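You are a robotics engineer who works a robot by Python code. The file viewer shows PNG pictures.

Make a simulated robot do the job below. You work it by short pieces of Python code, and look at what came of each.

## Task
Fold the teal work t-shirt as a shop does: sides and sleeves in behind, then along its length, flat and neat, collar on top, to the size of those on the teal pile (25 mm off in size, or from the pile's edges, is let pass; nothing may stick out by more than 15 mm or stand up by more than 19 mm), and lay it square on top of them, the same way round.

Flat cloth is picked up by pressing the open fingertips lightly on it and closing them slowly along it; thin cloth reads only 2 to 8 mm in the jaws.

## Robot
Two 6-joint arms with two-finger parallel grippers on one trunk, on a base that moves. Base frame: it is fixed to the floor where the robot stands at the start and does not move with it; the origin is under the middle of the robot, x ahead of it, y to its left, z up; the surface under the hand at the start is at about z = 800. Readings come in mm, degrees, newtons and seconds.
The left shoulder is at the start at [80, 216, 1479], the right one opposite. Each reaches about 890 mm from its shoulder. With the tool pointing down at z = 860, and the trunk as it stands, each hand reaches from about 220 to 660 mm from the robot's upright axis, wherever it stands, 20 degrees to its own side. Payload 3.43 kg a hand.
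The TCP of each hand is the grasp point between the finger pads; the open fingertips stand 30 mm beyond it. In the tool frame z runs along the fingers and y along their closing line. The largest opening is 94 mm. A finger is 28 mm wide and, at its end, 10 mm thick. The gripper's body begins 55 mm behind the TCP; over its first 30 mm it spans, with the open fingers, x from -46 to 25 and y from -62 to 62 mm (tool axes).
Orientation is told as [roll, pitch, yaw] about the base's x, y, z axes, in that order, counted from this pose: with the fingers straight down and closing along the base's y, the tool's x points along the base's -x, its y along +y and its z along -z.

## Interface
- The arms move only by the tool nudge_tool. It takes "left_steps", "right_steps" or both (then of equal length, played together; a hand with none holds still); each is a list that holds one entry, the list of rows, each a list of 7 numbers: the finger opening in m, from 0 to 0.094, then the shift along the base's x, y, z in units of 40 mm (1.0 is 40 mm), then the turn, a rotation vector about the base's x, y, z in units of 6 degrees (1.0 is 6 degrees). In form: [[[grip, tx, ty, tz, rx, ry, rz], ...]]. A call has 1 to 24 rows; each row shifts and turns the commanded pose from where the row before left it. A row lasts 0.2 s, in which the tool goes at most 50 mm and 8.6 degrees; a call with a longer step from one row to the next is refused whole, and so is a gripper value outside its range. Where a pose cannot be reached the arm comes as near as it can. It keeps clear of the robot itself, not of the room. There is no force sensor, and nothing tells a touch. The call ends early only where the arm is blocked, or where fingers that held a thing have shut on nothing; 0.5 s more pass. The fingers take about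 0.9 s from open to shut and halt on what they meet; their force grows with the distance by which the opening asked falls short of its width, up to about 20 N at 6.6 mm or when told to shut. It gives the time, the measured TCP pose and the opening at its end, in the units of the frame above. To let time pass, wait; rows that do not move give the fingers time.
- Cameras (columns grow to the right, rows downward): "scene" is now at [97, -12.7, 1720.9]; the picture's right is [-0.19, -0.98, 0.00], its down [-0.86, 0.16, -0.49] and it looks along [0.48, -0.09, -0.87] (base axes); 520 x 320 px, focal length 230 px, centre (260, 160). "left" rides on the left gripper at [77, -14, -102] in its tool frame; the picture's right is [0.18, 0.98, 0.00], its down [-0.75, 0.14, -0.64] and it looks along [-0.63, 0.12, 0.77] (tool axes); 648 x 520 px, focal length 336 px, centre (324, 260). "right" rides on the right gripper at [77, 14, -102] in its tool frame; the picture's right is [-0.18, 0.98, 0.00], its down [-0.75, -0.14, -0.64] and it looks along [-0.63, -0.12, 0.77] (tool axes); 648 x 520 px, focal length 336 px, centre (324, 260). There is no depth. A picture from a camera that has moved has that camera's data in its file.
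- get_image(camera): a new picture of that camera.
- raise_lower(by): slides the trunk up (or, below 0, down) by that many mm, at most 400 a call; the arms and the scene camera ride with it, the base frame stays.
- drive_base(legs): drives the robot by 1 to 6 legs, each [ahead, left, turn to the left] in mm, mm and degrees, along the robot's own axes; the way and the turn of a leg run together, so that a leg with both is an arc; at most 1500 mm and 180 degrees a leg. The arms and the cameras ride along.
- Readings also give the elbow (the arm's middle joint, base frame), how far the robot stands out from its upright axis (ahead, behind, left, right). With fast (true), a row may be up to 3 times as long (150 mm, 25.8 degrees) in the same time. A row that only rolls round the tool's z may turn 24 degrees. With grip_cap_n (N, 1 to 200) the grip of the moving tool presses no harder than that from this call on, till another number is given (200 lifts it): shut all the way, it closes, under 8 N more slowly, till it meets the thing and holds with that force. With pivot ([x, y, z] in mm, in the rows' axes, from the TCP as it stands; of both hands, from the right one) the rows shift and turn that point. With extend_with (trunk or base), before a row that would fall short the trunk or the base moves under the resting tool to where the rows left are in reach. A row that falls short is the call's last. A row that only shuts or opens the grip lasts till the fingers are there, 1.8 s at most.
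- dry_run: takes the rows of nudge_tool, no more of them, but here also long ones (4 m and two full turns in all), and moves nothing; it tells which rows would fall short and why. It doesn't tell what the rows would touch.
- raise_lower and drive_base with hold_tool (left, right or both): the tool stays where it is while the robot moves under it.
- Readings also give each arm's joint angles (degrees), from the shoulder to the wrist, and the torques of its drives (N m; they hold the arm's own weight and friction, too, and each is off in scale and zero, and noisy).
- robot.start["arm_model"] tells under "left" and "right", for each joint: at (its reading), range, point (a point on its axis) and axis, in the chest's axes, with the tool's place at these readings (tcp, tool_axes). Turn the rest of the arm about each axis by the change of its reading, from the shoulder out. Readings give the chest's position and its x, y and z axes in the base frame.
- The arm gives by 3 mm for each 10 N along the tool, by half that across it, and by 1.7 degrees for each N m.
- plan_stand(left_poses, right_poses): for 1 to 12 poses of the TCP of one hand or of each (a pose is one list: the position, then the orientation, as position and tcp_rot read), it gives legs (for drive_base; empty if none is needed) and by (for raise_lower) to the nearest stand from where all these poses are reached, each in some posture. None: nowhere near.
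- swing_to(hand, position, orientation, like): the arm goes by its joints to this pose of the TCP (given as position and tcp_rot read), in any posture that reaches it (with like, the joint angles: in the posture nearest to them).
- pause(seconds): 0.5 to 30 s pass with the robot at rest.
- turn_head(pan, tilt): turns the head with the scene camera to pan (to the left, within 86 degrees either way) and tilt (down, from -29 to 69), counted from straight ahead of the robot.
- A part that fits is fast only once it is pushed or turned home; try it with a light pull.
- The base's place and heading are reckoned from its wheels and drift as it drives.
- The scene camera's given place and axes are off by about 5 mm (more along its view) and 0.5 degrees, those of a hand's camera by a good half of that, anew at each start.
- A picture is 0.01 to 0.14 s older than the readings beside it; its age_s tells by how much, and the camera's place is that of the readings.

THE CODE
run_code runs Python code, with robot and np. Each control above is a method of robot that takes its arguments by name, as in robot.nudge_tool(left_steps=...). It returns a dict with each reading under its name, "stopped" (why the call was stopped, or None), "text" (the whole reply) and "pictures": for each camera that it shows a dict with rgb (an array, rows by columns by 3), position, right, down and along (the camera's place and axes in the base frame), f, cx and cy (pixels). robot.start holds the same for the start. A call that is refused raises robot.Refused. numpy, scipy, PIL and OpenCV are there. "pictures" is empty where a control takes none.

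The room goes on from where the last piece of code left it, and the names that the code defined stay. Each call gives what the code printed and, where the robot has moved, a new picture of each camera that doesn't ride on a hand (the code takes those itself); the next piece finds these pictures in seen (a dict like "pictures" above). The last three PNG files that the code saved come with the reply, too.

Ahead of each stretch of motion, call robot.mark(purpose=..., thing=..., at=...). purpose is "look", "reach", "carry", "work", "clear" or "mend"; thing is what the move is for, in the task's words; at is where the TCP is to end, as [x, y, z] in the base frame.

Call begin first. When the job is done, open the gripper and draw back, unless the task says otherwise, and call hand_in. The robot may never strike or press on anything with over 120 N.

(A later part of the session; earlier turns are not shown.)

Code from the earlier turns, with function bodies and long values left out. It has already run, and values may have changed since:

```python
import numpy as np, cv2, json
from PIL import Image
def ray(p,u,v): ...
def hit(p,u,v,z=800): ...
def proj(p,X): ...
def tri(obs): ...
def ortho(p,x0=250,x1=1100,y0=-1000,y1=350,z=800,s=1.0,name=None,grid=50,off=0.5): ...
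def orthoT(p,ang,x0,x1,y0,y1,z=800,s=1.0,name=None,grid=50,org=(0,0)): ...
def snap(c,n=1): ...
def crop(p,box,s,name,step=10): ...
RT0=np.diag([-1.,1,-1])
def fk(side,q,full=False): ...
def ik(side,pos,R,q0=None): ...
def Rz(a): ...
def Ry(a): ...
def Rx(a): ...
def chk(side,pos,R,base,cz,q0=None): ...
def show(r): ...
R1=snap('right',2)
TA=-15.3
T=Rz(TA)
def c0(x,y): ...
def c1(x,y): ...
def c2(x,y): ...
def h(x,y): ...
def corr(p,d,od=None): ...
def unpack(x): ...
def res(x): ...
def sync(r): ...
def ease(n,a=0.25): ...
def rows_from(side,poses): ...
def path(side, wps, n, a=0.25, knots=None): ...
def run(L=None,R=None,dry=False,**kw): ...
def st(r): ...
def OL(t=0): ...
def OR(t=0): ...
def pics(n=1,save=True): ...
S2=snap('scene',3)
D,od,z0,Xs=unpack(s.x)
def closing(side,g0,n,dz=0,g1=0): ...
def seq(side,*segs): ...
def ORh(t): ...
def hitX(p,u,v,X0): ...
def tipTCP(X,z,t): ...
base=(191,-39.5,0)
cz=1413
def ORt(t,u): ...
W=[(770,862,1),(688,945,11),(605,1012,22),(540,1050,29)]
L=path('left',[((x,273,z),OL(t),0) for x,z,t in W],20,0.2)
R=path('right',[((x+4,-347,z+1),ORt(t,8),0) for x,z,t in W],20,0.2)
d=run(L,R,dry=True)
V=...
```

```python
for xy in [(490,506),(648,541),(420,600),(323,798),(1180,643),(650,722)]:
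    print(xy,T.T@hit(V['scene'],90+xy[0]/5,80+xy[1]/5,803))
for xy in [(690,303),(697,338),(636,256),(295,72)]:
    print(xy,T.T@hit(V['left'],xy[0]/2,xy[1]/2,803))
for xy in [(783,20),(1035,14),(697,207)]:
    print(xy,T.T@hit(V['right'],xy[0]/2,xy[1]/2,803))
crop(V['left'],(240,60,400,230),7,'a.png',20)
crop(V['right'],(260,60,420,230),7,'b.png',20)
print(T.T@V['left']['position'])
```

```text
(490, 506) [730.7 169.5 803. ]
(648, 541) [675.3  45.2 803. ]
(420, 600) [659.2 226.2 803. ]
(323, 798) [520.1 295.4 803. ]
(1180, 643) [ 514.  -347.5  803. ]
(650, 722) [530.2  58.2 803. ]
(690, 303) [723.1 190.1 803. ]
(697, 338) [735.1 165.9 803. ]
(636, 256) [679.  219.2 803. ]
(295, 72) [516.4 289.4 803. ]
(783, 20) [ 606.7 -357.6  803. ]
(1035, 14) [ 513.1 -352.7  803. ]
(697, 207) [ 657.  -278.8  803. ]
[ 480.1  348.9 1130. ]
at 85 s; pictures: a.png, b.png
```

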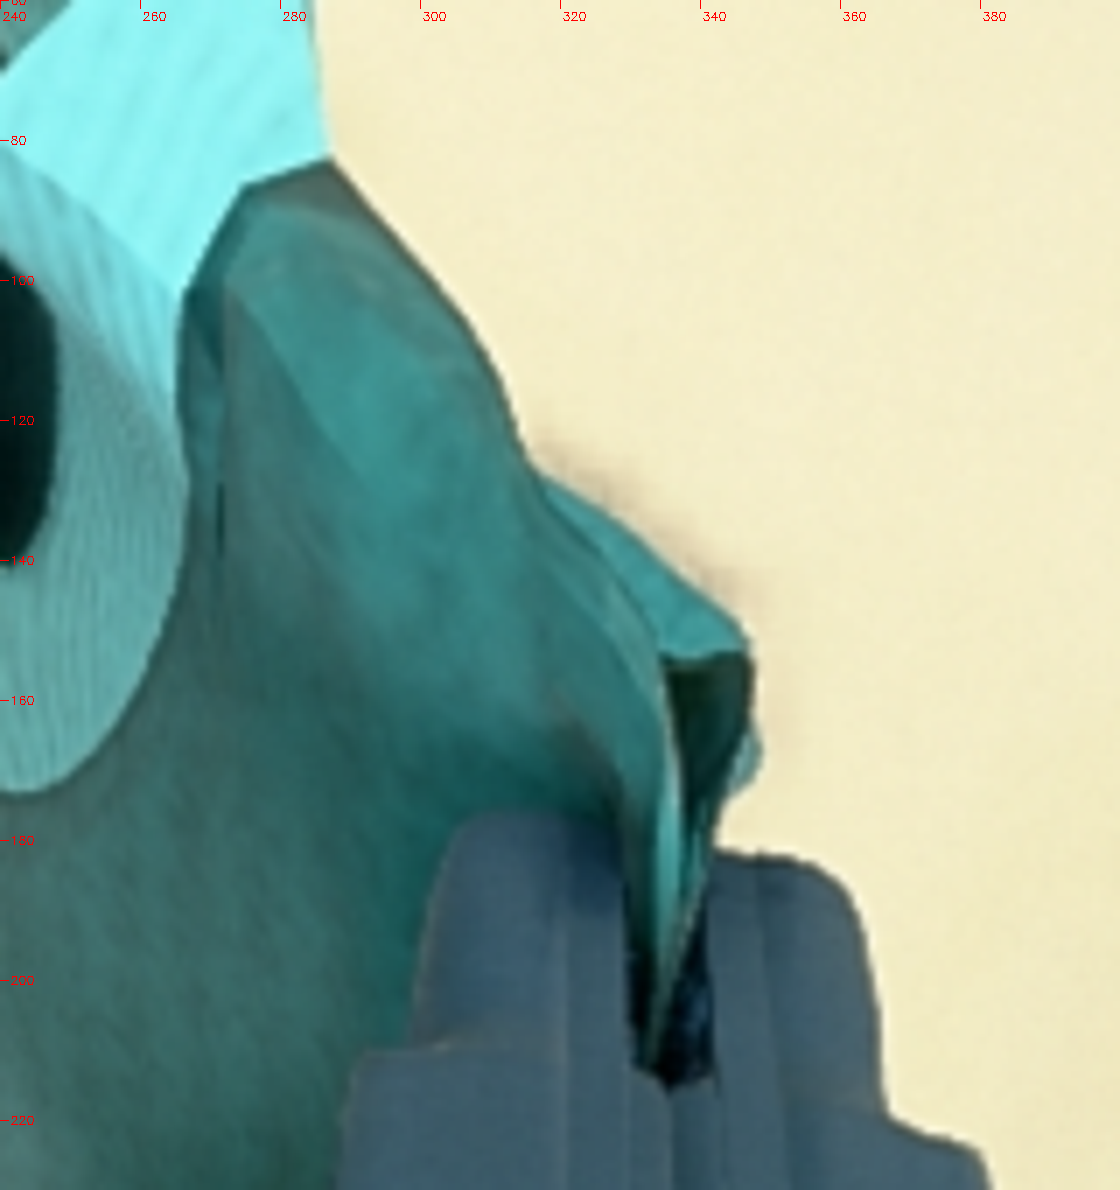

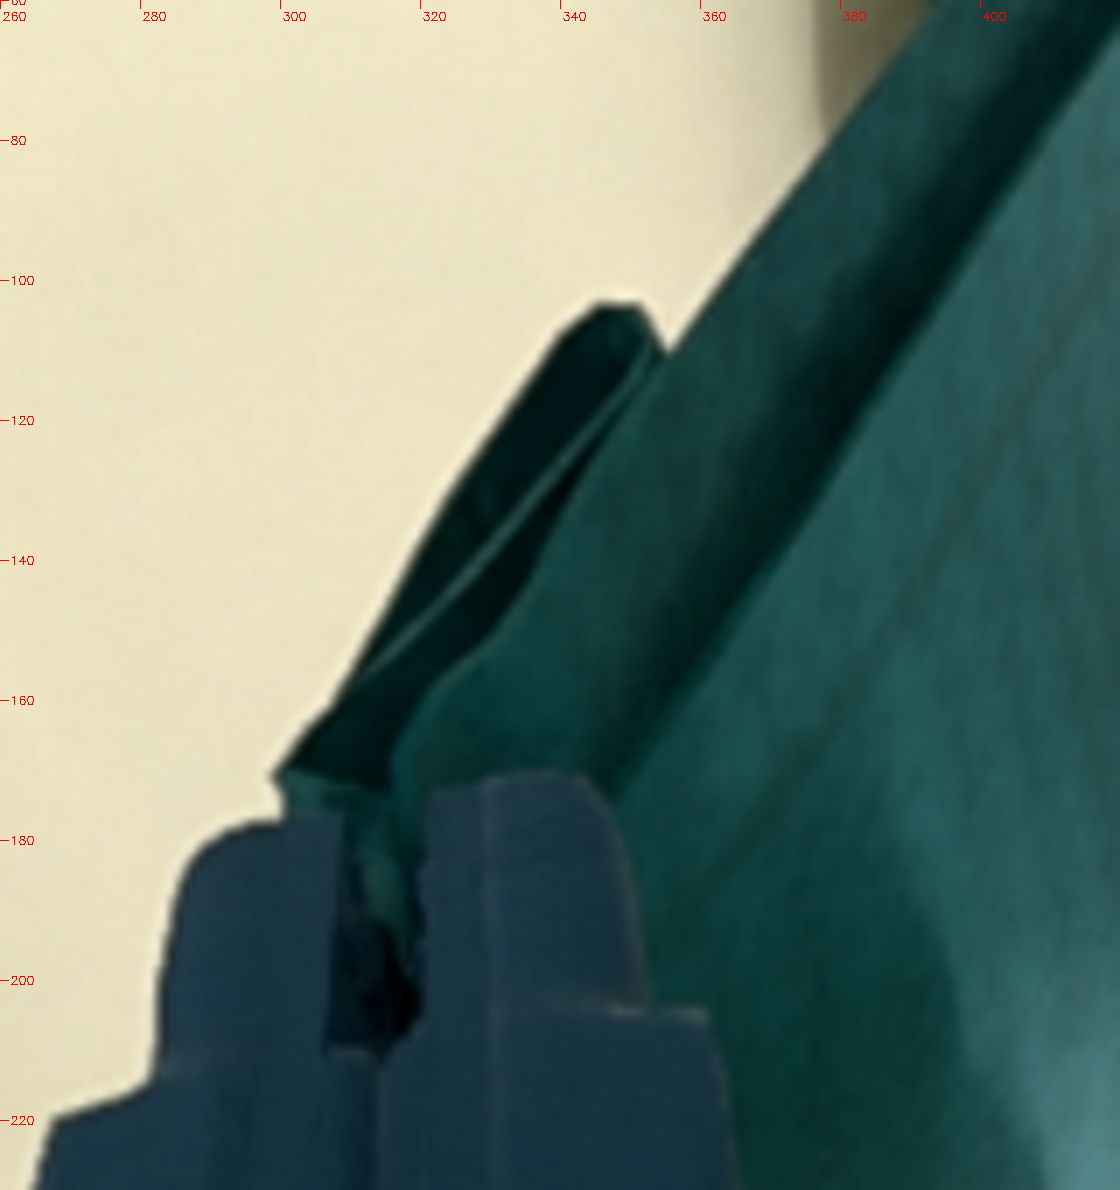

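```python
W=[(562,1038,32),(577,1017,27),(622,972,17),(662,934,9),(707,883,1),(744,845,-4),(776,807,-8)]
WL=[];WR=[]
for X,z,t in W:
    x,zz=tipTCP(X,z,t);WL.append(((x,276,zz),OL(t),0));WR.append(((x+5,-349.5,zz+1.5),ORt(t,8),0))
L=path('left',WL,24,0.15);R=path('right',WR,24,0.15)
d=run(L,R,dry=True)
if 'every row' in d['text']:
    r=run(L,R)
    V=pics(2)
    orthoT(V['scene'],TA,380,1100,-500,450,z=807,s=1.5,name='o1.png')
```

```text
left hand would fall short: row 1, 2 (row 1: joint 3 at its end (1 is at the shoulder); short by 5.0 mm and 1.0 degrees; another posture of the arm reaches the last pose; with extend_with the robot looks for a place from which the rows are in reach)
at 85 s; pictures: scene
```

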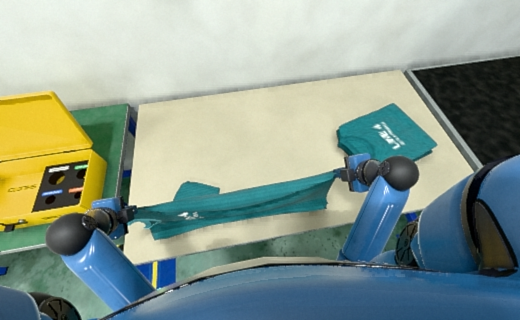

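```python
W=[(569,1035,28),(582,1015,25),(623,972,17),(662,934,9),(707,883,1),(744,845,-4),(776,807,-8)]
WL=[];WR=[]
for X,z,t in W:
    x,zz=tipTCP(X,z,t);WL.append(((x,276,zz),OL(t),0));WR.append(((x+5,-349.5,zz+1.5),ORt(t,8),0))
L=path('left',WL,24,0.15);R=path('right',WR,24,0.15)
d=run(L,R,dry=True)
if 'every row' in d['text']:
    r=run(L,R)
    V=pics(2)
    orthoT(V['scene'],TA,380,1100,-500,450,z=807,s=1.5,name='o1.png')
```

```text
every row is in reach
left [779.8 274.9 838. ] err [-0.4 -1.1  1.3] rot err [-0.1 -0.3 -0.2] open 3.2 tq [0.22, 14.78, -0.93, 4.42, -0.36, 0.03, -0.08]
right [ 784.6 -350.   839.8] err [-0.6 -0.5  1.6] rot err [-0.   0.   0.1] open 3.6 tq [0.65, 18.92, 0.41, 7.14, 0.0, 0.21, 0.03]
t 89.9 chest [ 190.2  -39.3 1413.1]
at 90 s; pictures: scene, l.png, r.png, o1.png
```

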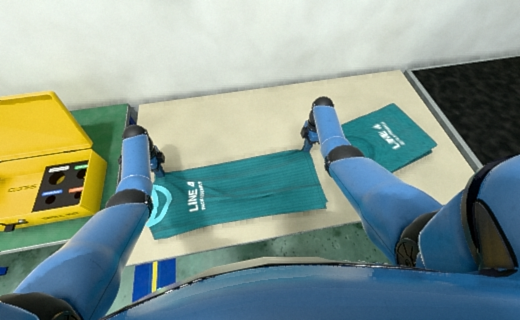

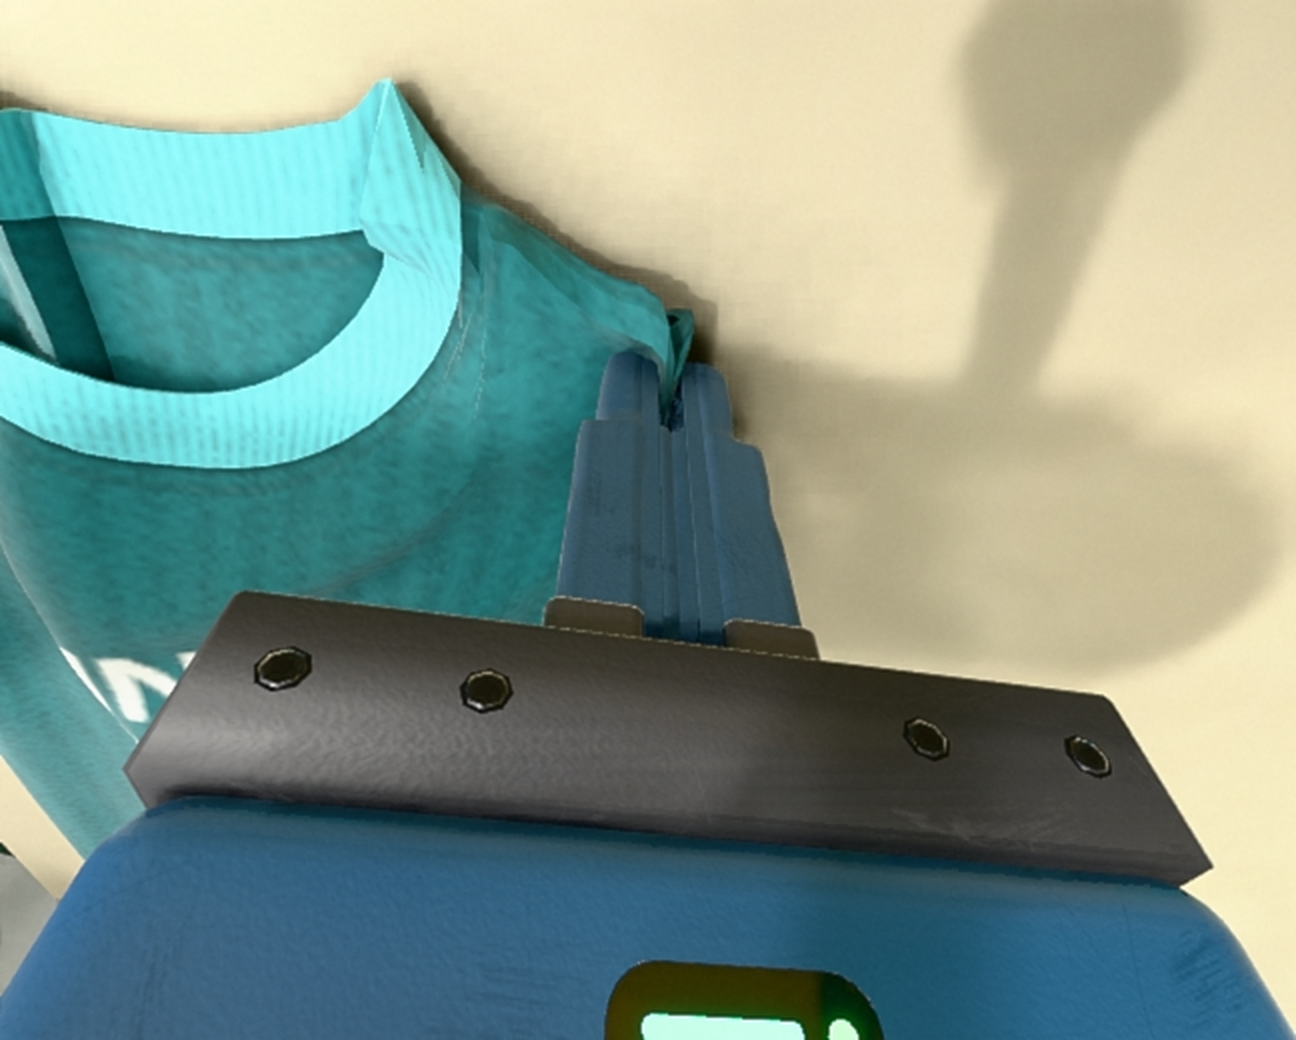

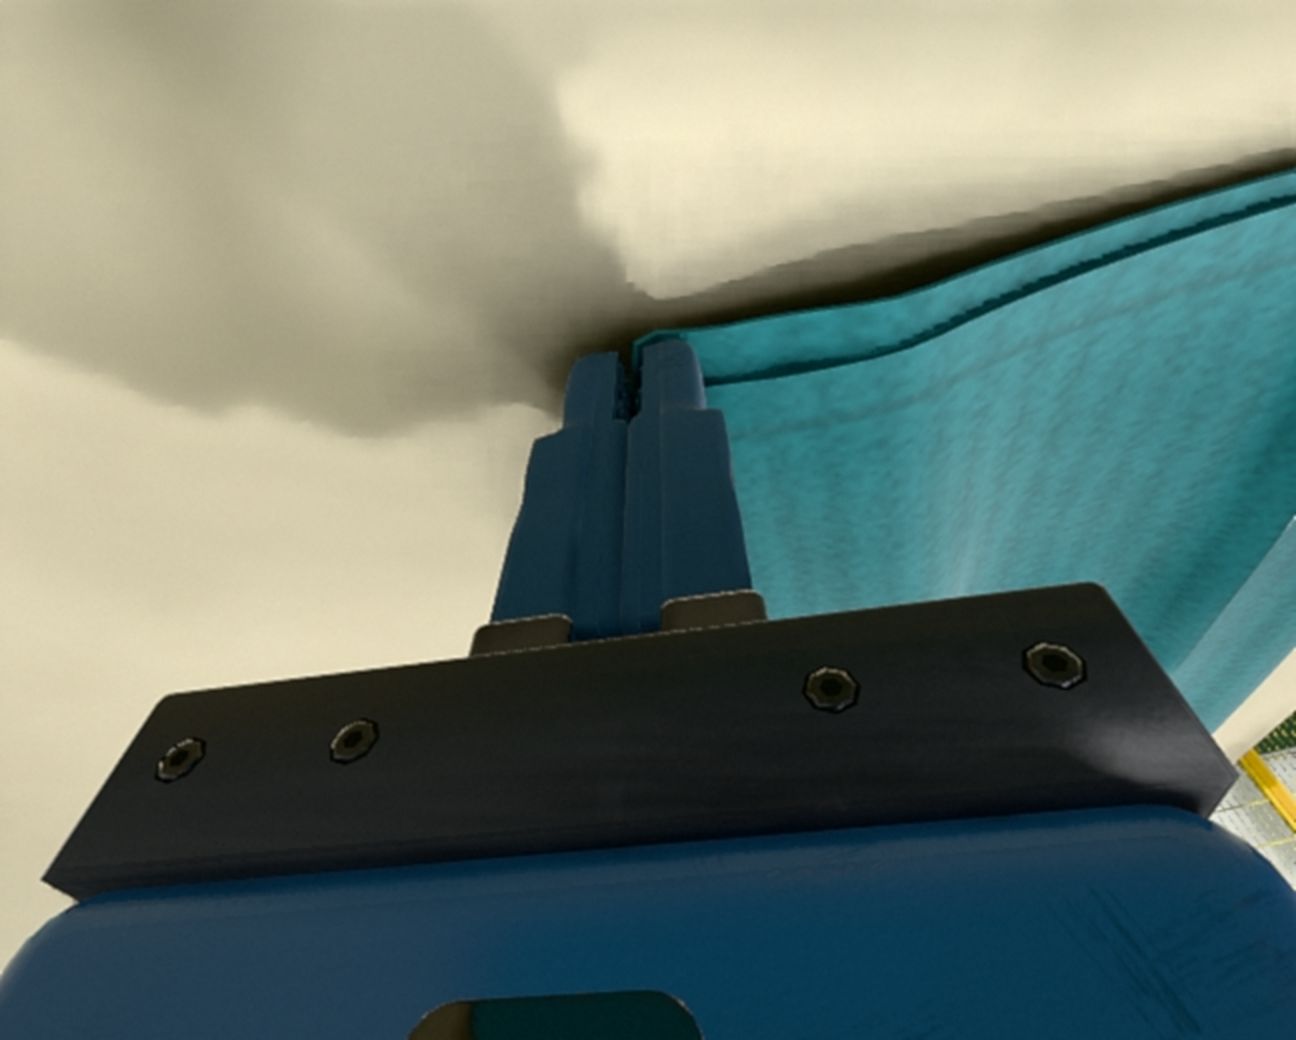

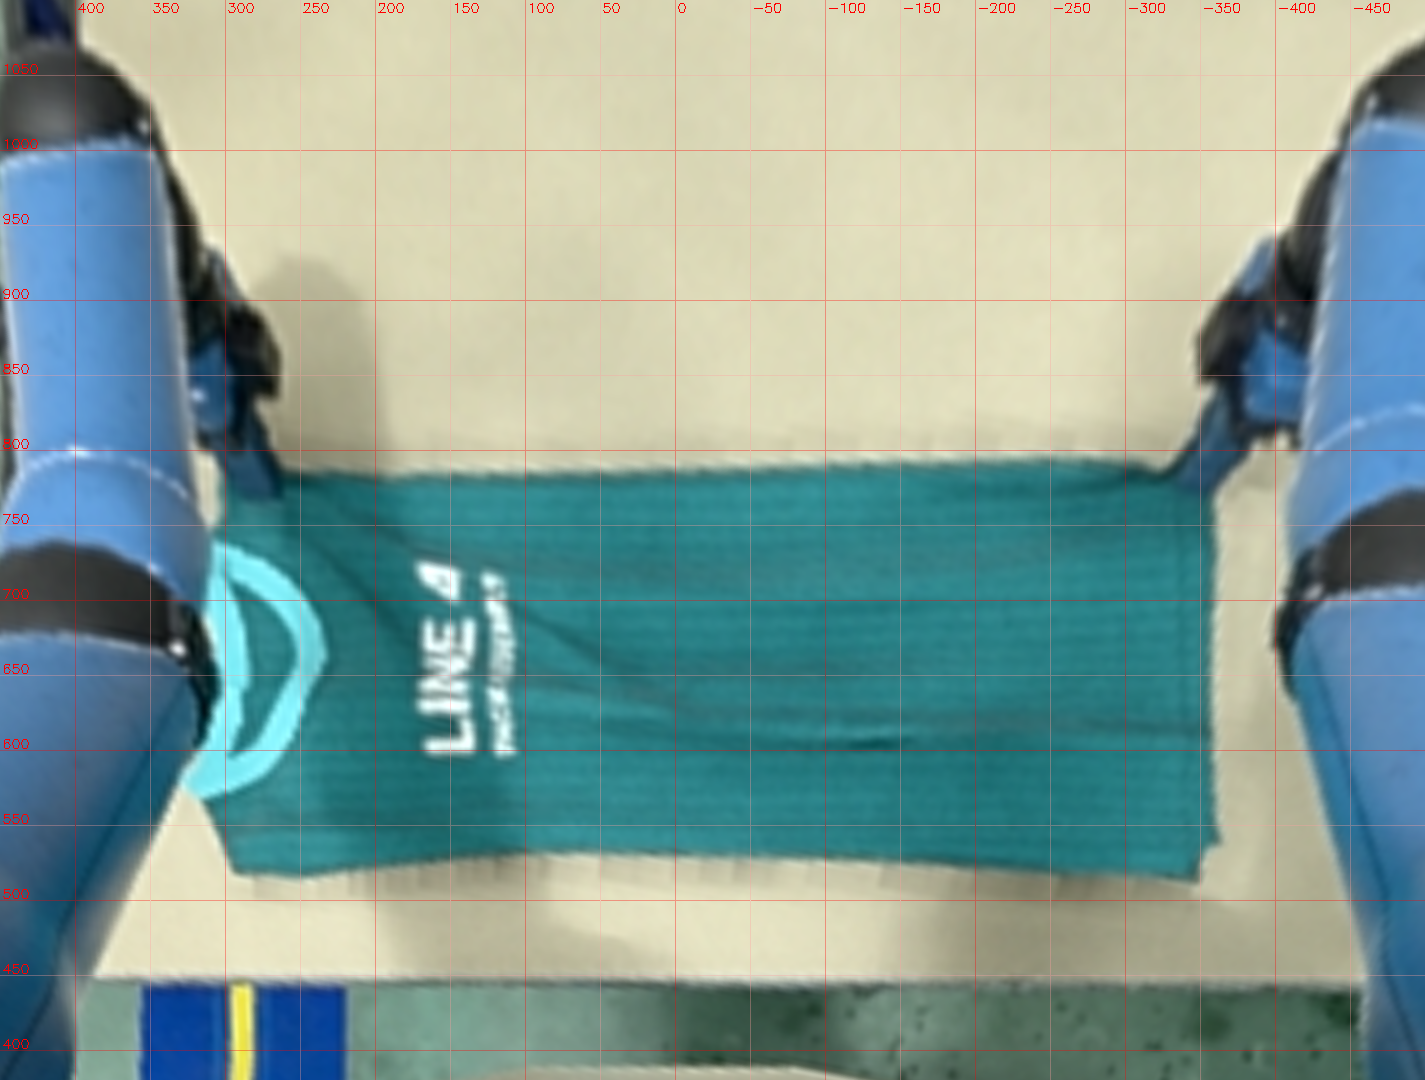

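```python
WL=[];WR=[]
x,zz=tipTCP(790,809,-6)
L=path('left',[((x,276,zz),OL(-6),0)],4);R=path('right',[((x+2,-349.5,zz+1.5),ORt(-6,8),0)],4)
d=run(L,R,dry=True)
if 'every row' in d['text']:
    r=run(L,R)
    V=pics(2)
    orthoT(V['scene'],TA,380,1100,-500,450,z=807,s=1.5,name='o1.png')
```

```text
every row is in reach
left [793.2 274.8 839.6] err [ 0.1 -1.2  0.8] rot err [ 0.  -0.  -0.1] open 3.2 tq [-0.66, 15.89, -1.03, 4.25, -0.4, 0.06, 0.0]
right [ 794.6 -349.8  841.1] err [-0.6 -0.3  0.8] rot err [-0.1  0.1  0.2] open 3.6 tq [1.23, 20.79, 0.35, 7.31, 0.11, 0.27, -0.02]
t 91.3 chest [ 190.7  -39.3 1413. ]
at 92 s; pictures: scene, l.png, r.png, o1.png
```

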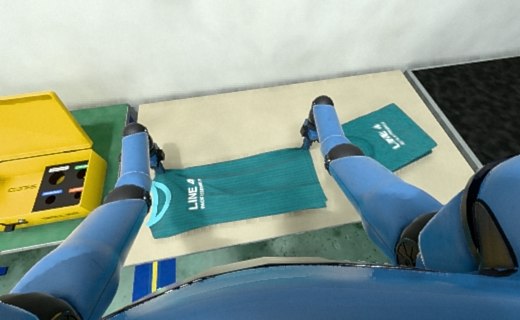

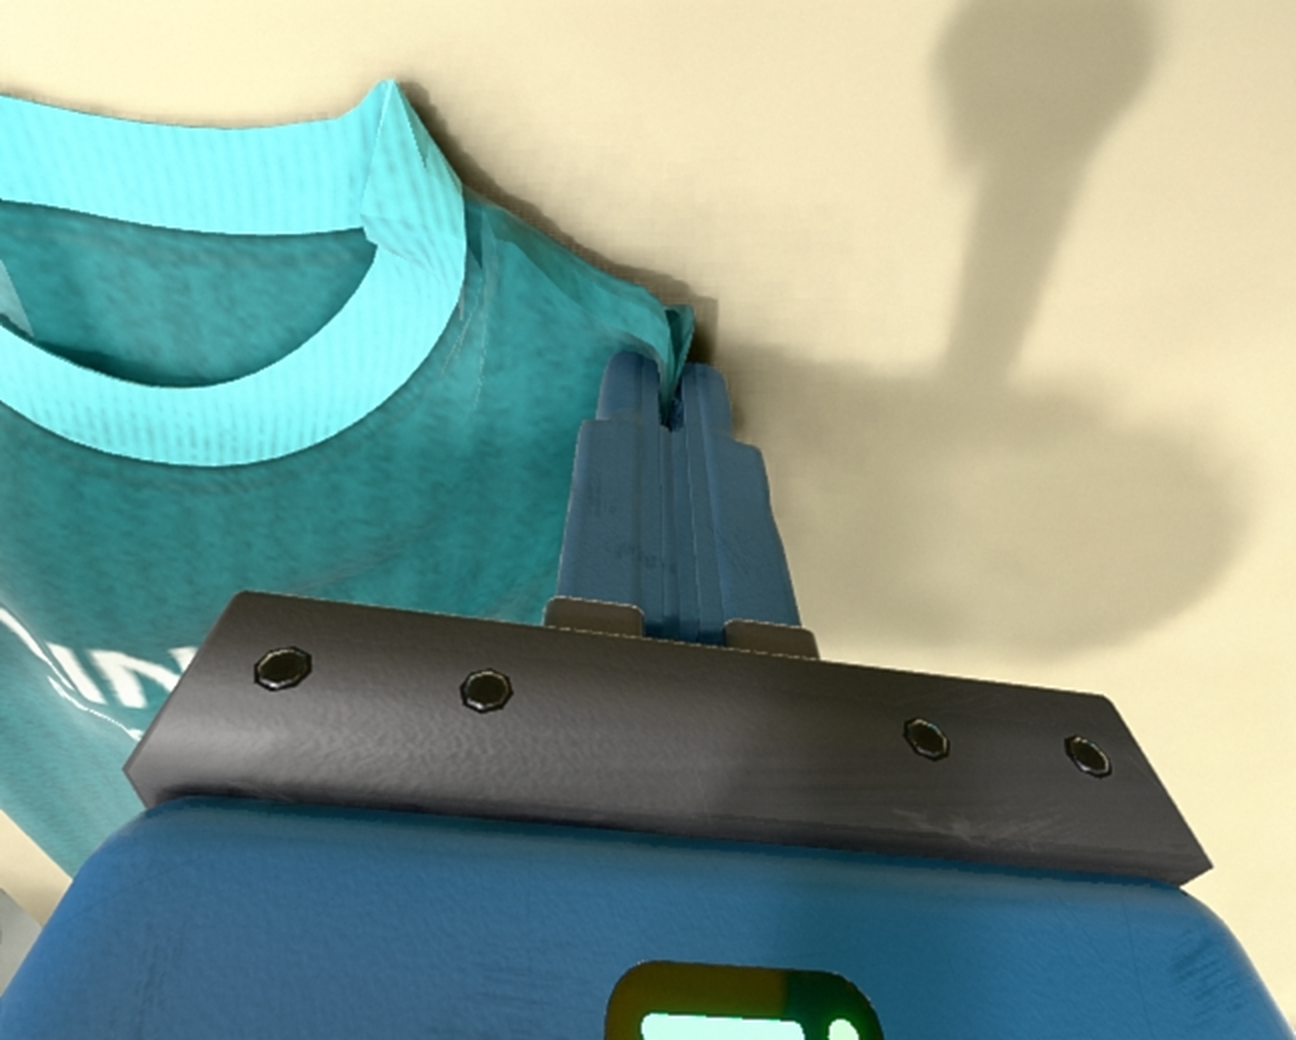

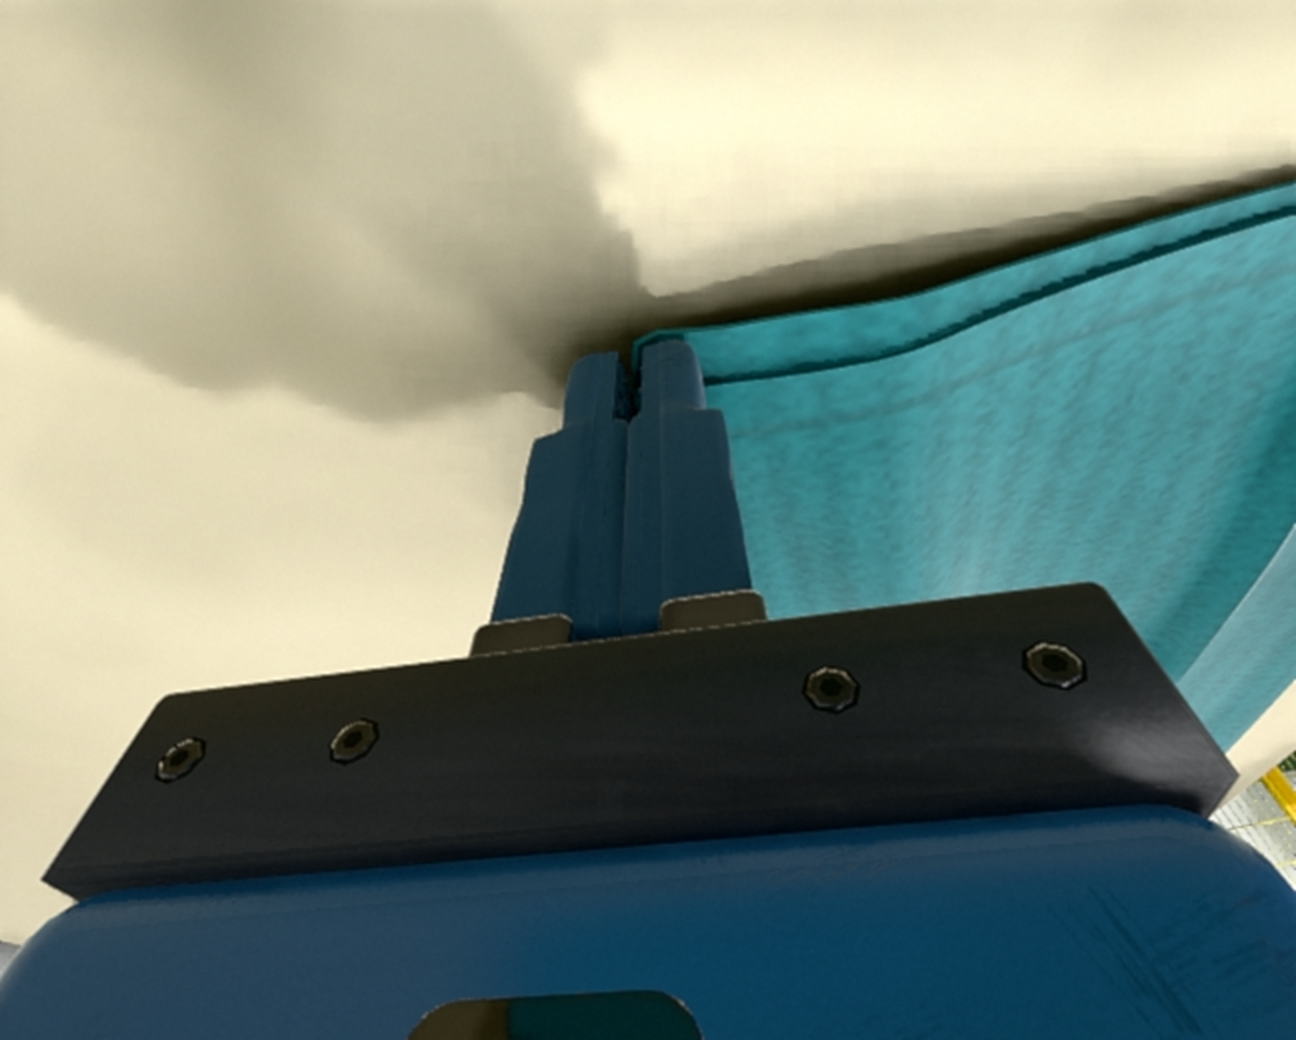

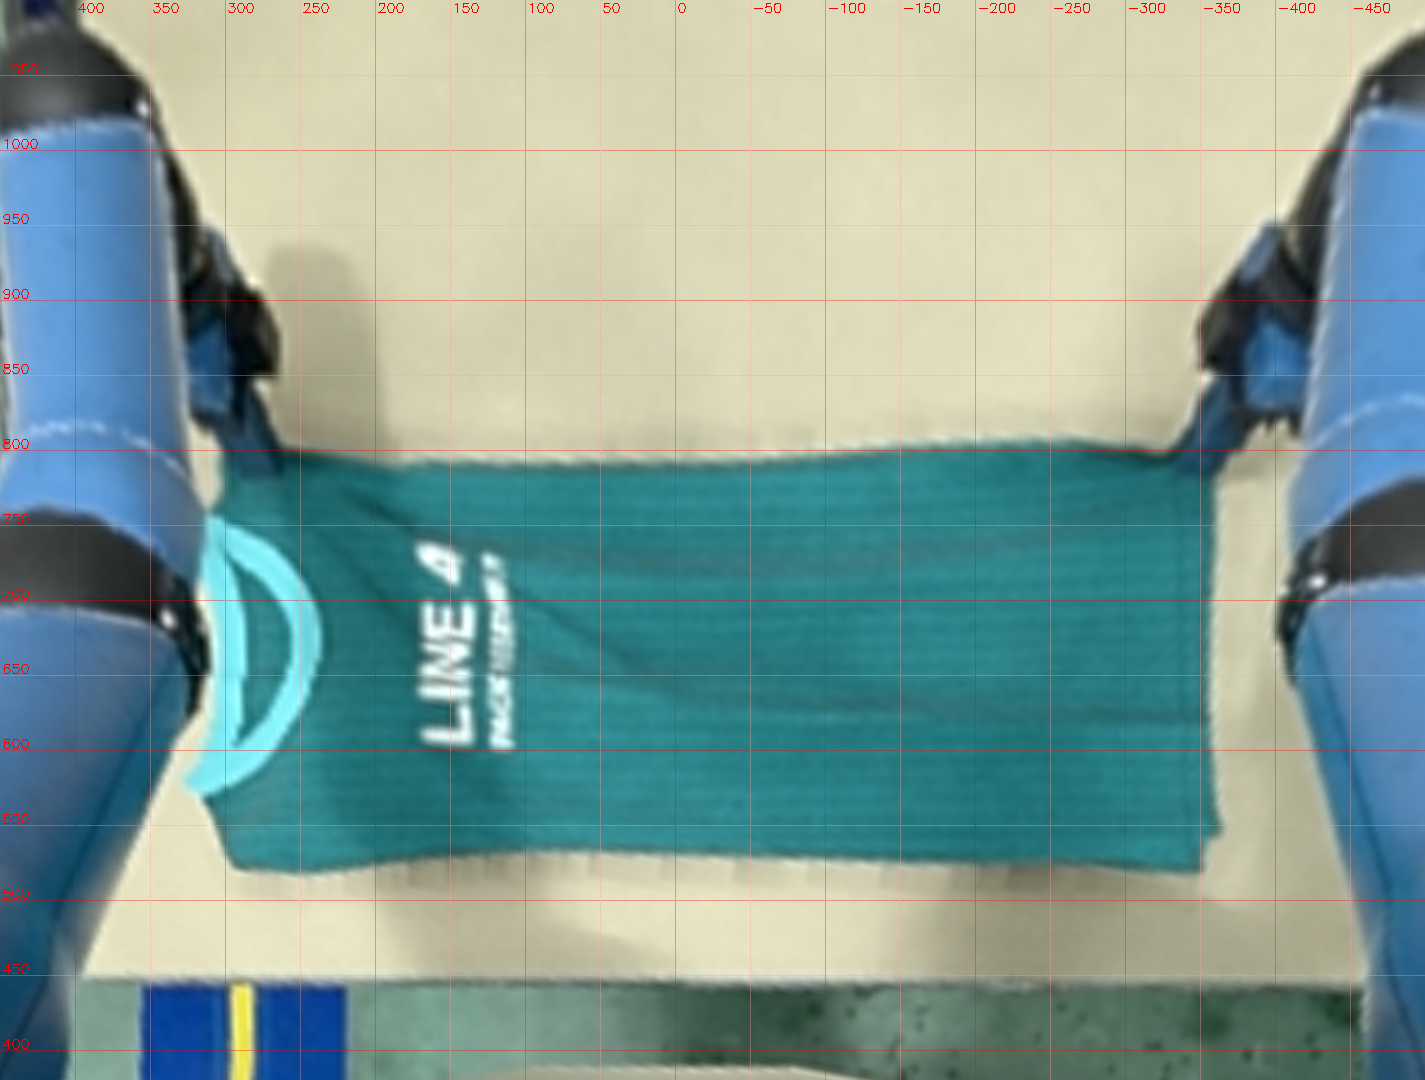

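```python
robot.mark(purpose='clear',thing='teal work t-shirt, far fold',at=list(T@np.array([740,260,960.])))
L=seq('left',([((792,272,840),OL(-6),0)],1,0),([((807,272,843),OL(-1),40)],4,0),([((809,272,845),OL(0),40)],2,0),([((806,276,885),OL(2),50),((740,255,960),OL(6),64)],8))
R=seq('right',([((794,-346,841.5),ORt(-6,8),0)],1,0),([((809,-346,844.5),ORt(-1,8),40)],4,0),([((811,-346,846.5),ORt(0,8),40)],2,0),([((808,-352,886),ORt(2,8),50),((740,-320,960),ORt(6,4),64)],8))
d=run(L,R,dry=True)
if 'every row' in d['text']:
    r=run(L,R)
    V=pics(3)
    orthoT(V['scene'],TA,380,1100,-500,450,z=807,s=1.5,name='o1.png')
```

```text
every row is in reach
left [740.5 253.7 960.9] err [ 0.5 -1.3  0.9] rot err [ 0.2  0.1 -0.1] open 63.3 tq [-1.48, 11.86, -1.13, 4.85, -0.11, 0.19, -0.01]
right [ 740.2 -320.9  961.1] err [ 0.2 -0.9  1.1] rot err [ 0.1  0.1 -0. ] open 63.7 tq [0.41, 14.94, 0.37, 7.71, 0.13, 0.07, 0.02]
t 95.6 chest [ 191.2  -39.4 1413. ]
at 96 s; pictures: scene, l.png, r.png, o1.png
```

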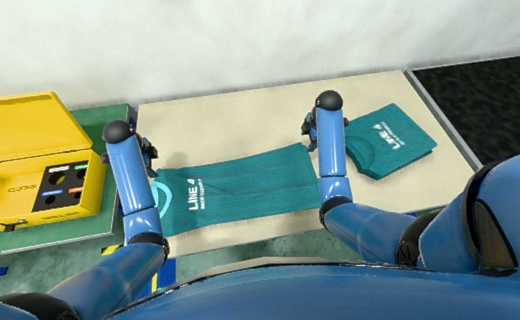

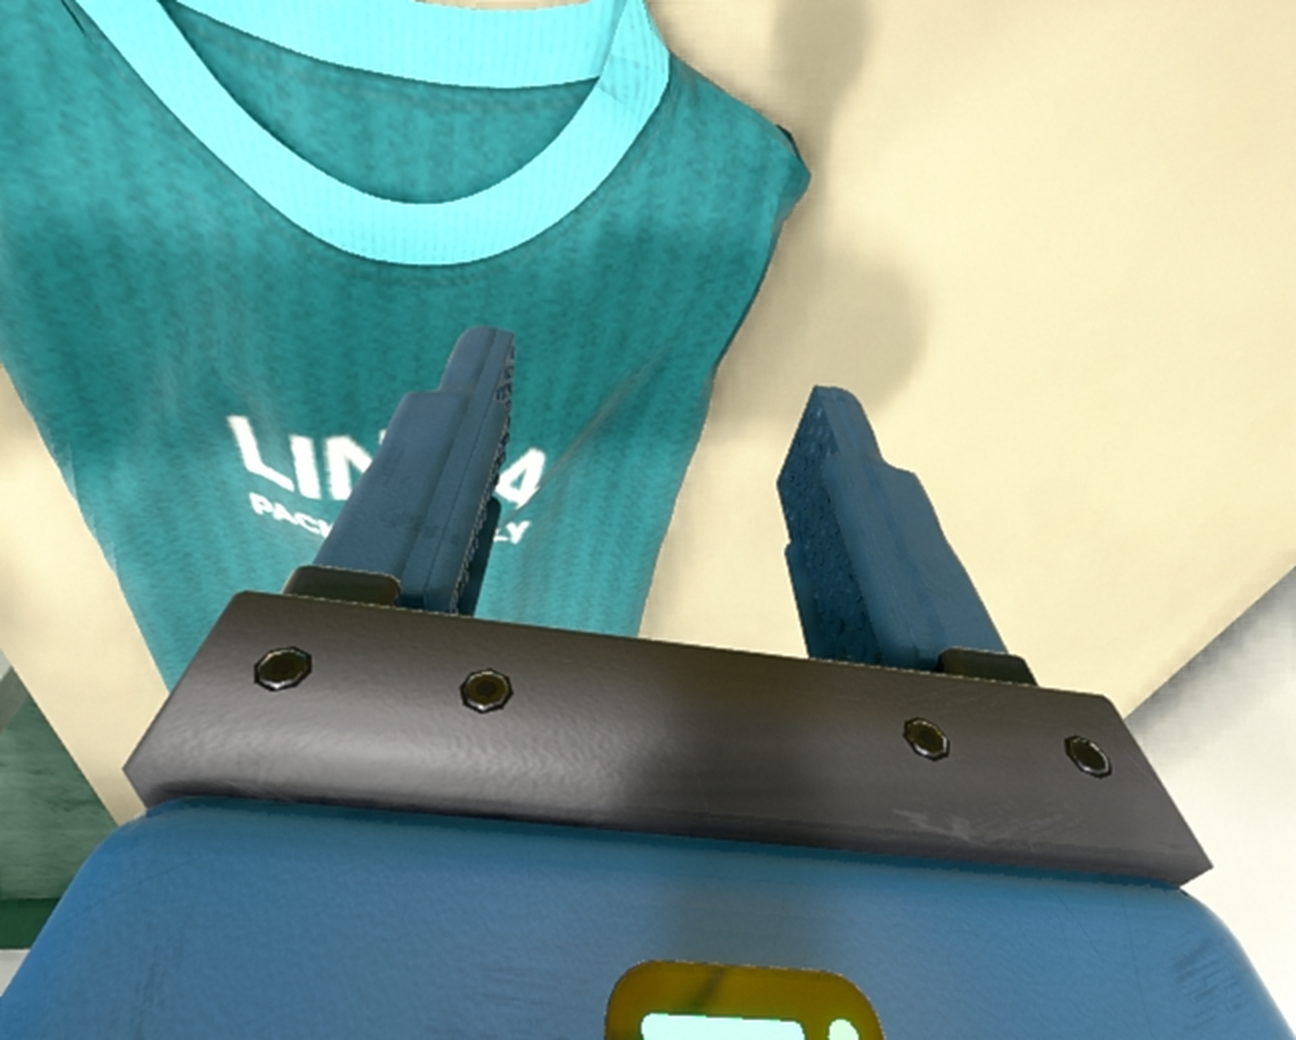

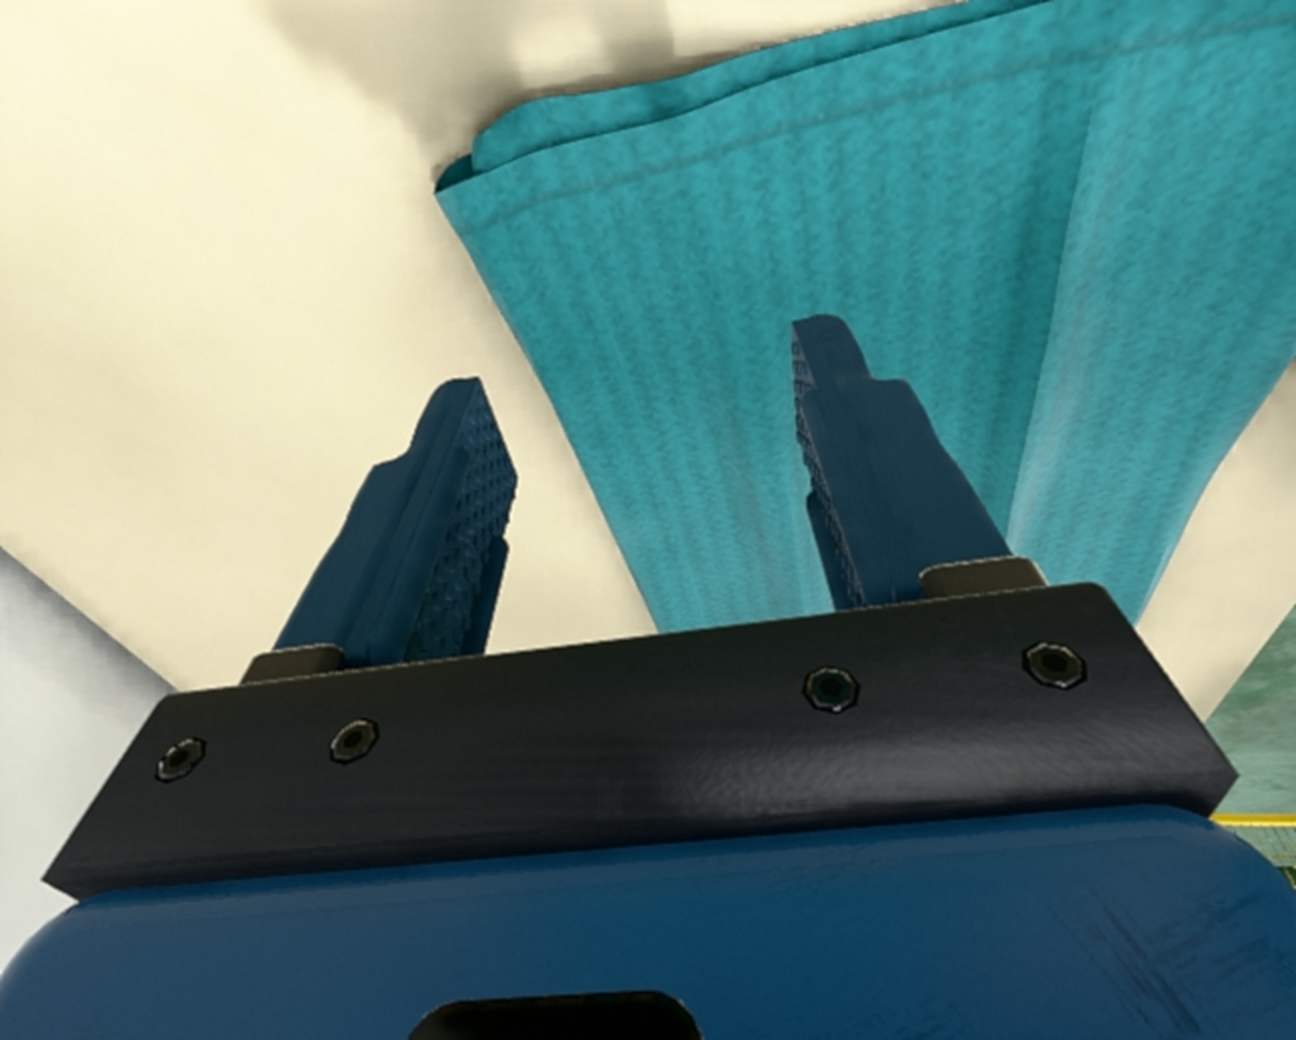

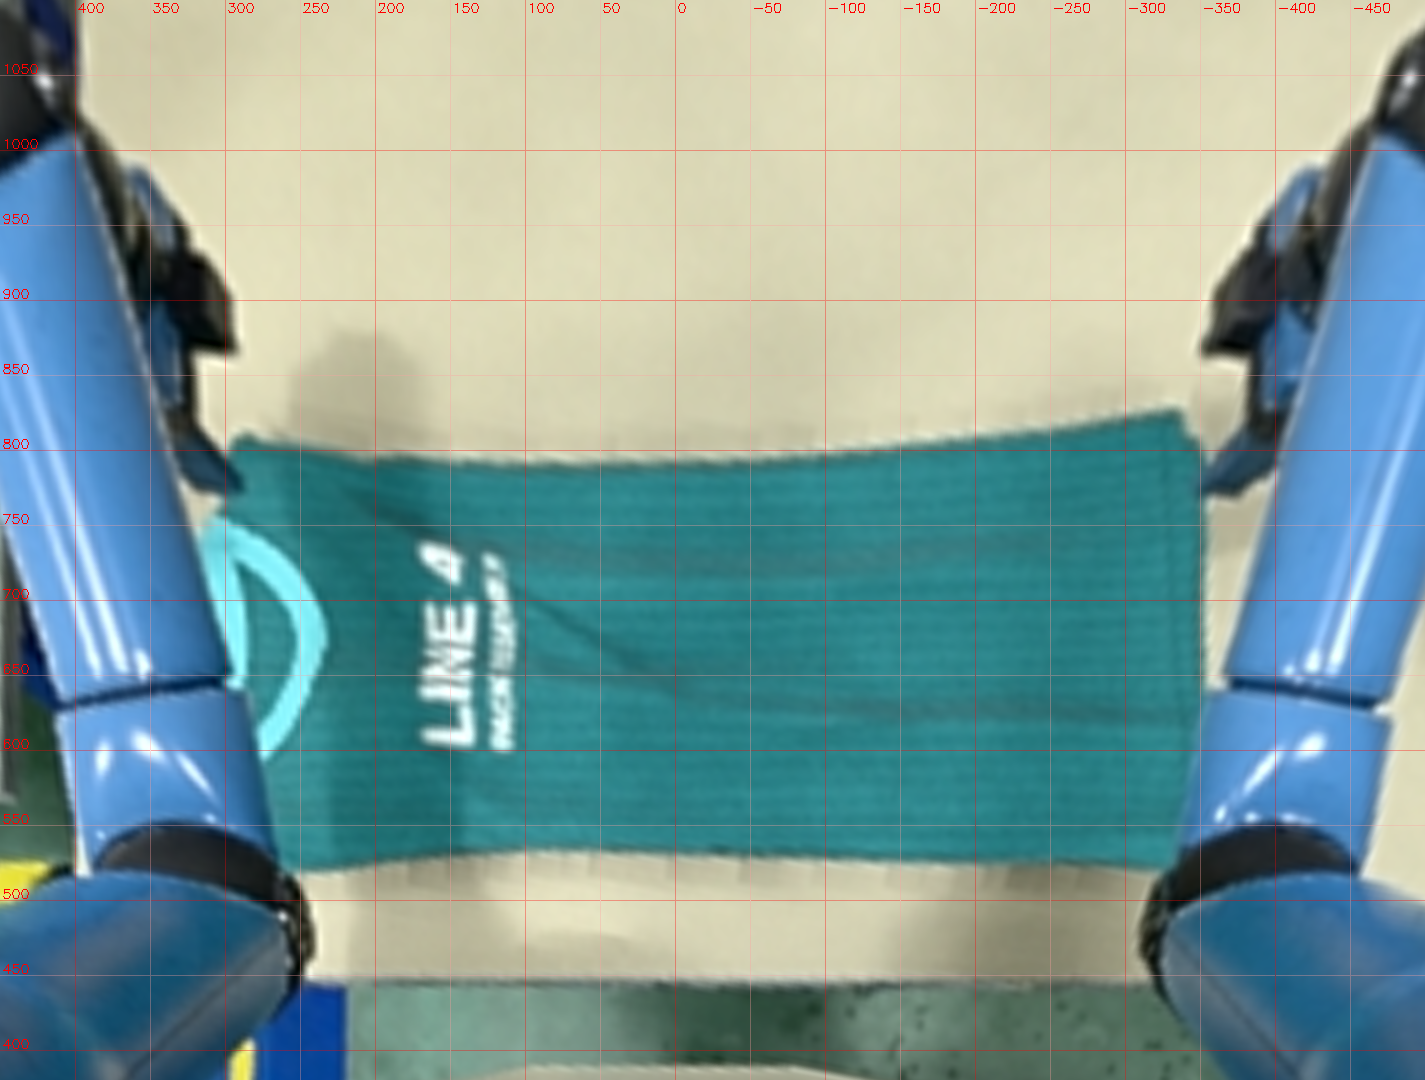

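```python
V4=V
orthoT(V['left'],TA,480,880,-100,380,z=807,s=2.5,name='a.png')
orthoT(V['right'],TA,480,880,-420,60,z=807,s=2.5,name='b.png')
S2c=corr(S2,D['scene'])
a=ortho(S2c,350,750,-1100,-620,z=838,s=2.5,grid=20)
b=ortho(corr(R1,D['right']),350,750,-1100,-620,z=838,s=2.5,grid=20)
Image.fromarray(np.vstack([a[:950],b[300:950]])).save('c.png')
```

```text
at 96 s; pictures: a.png, b.png, c.png
```

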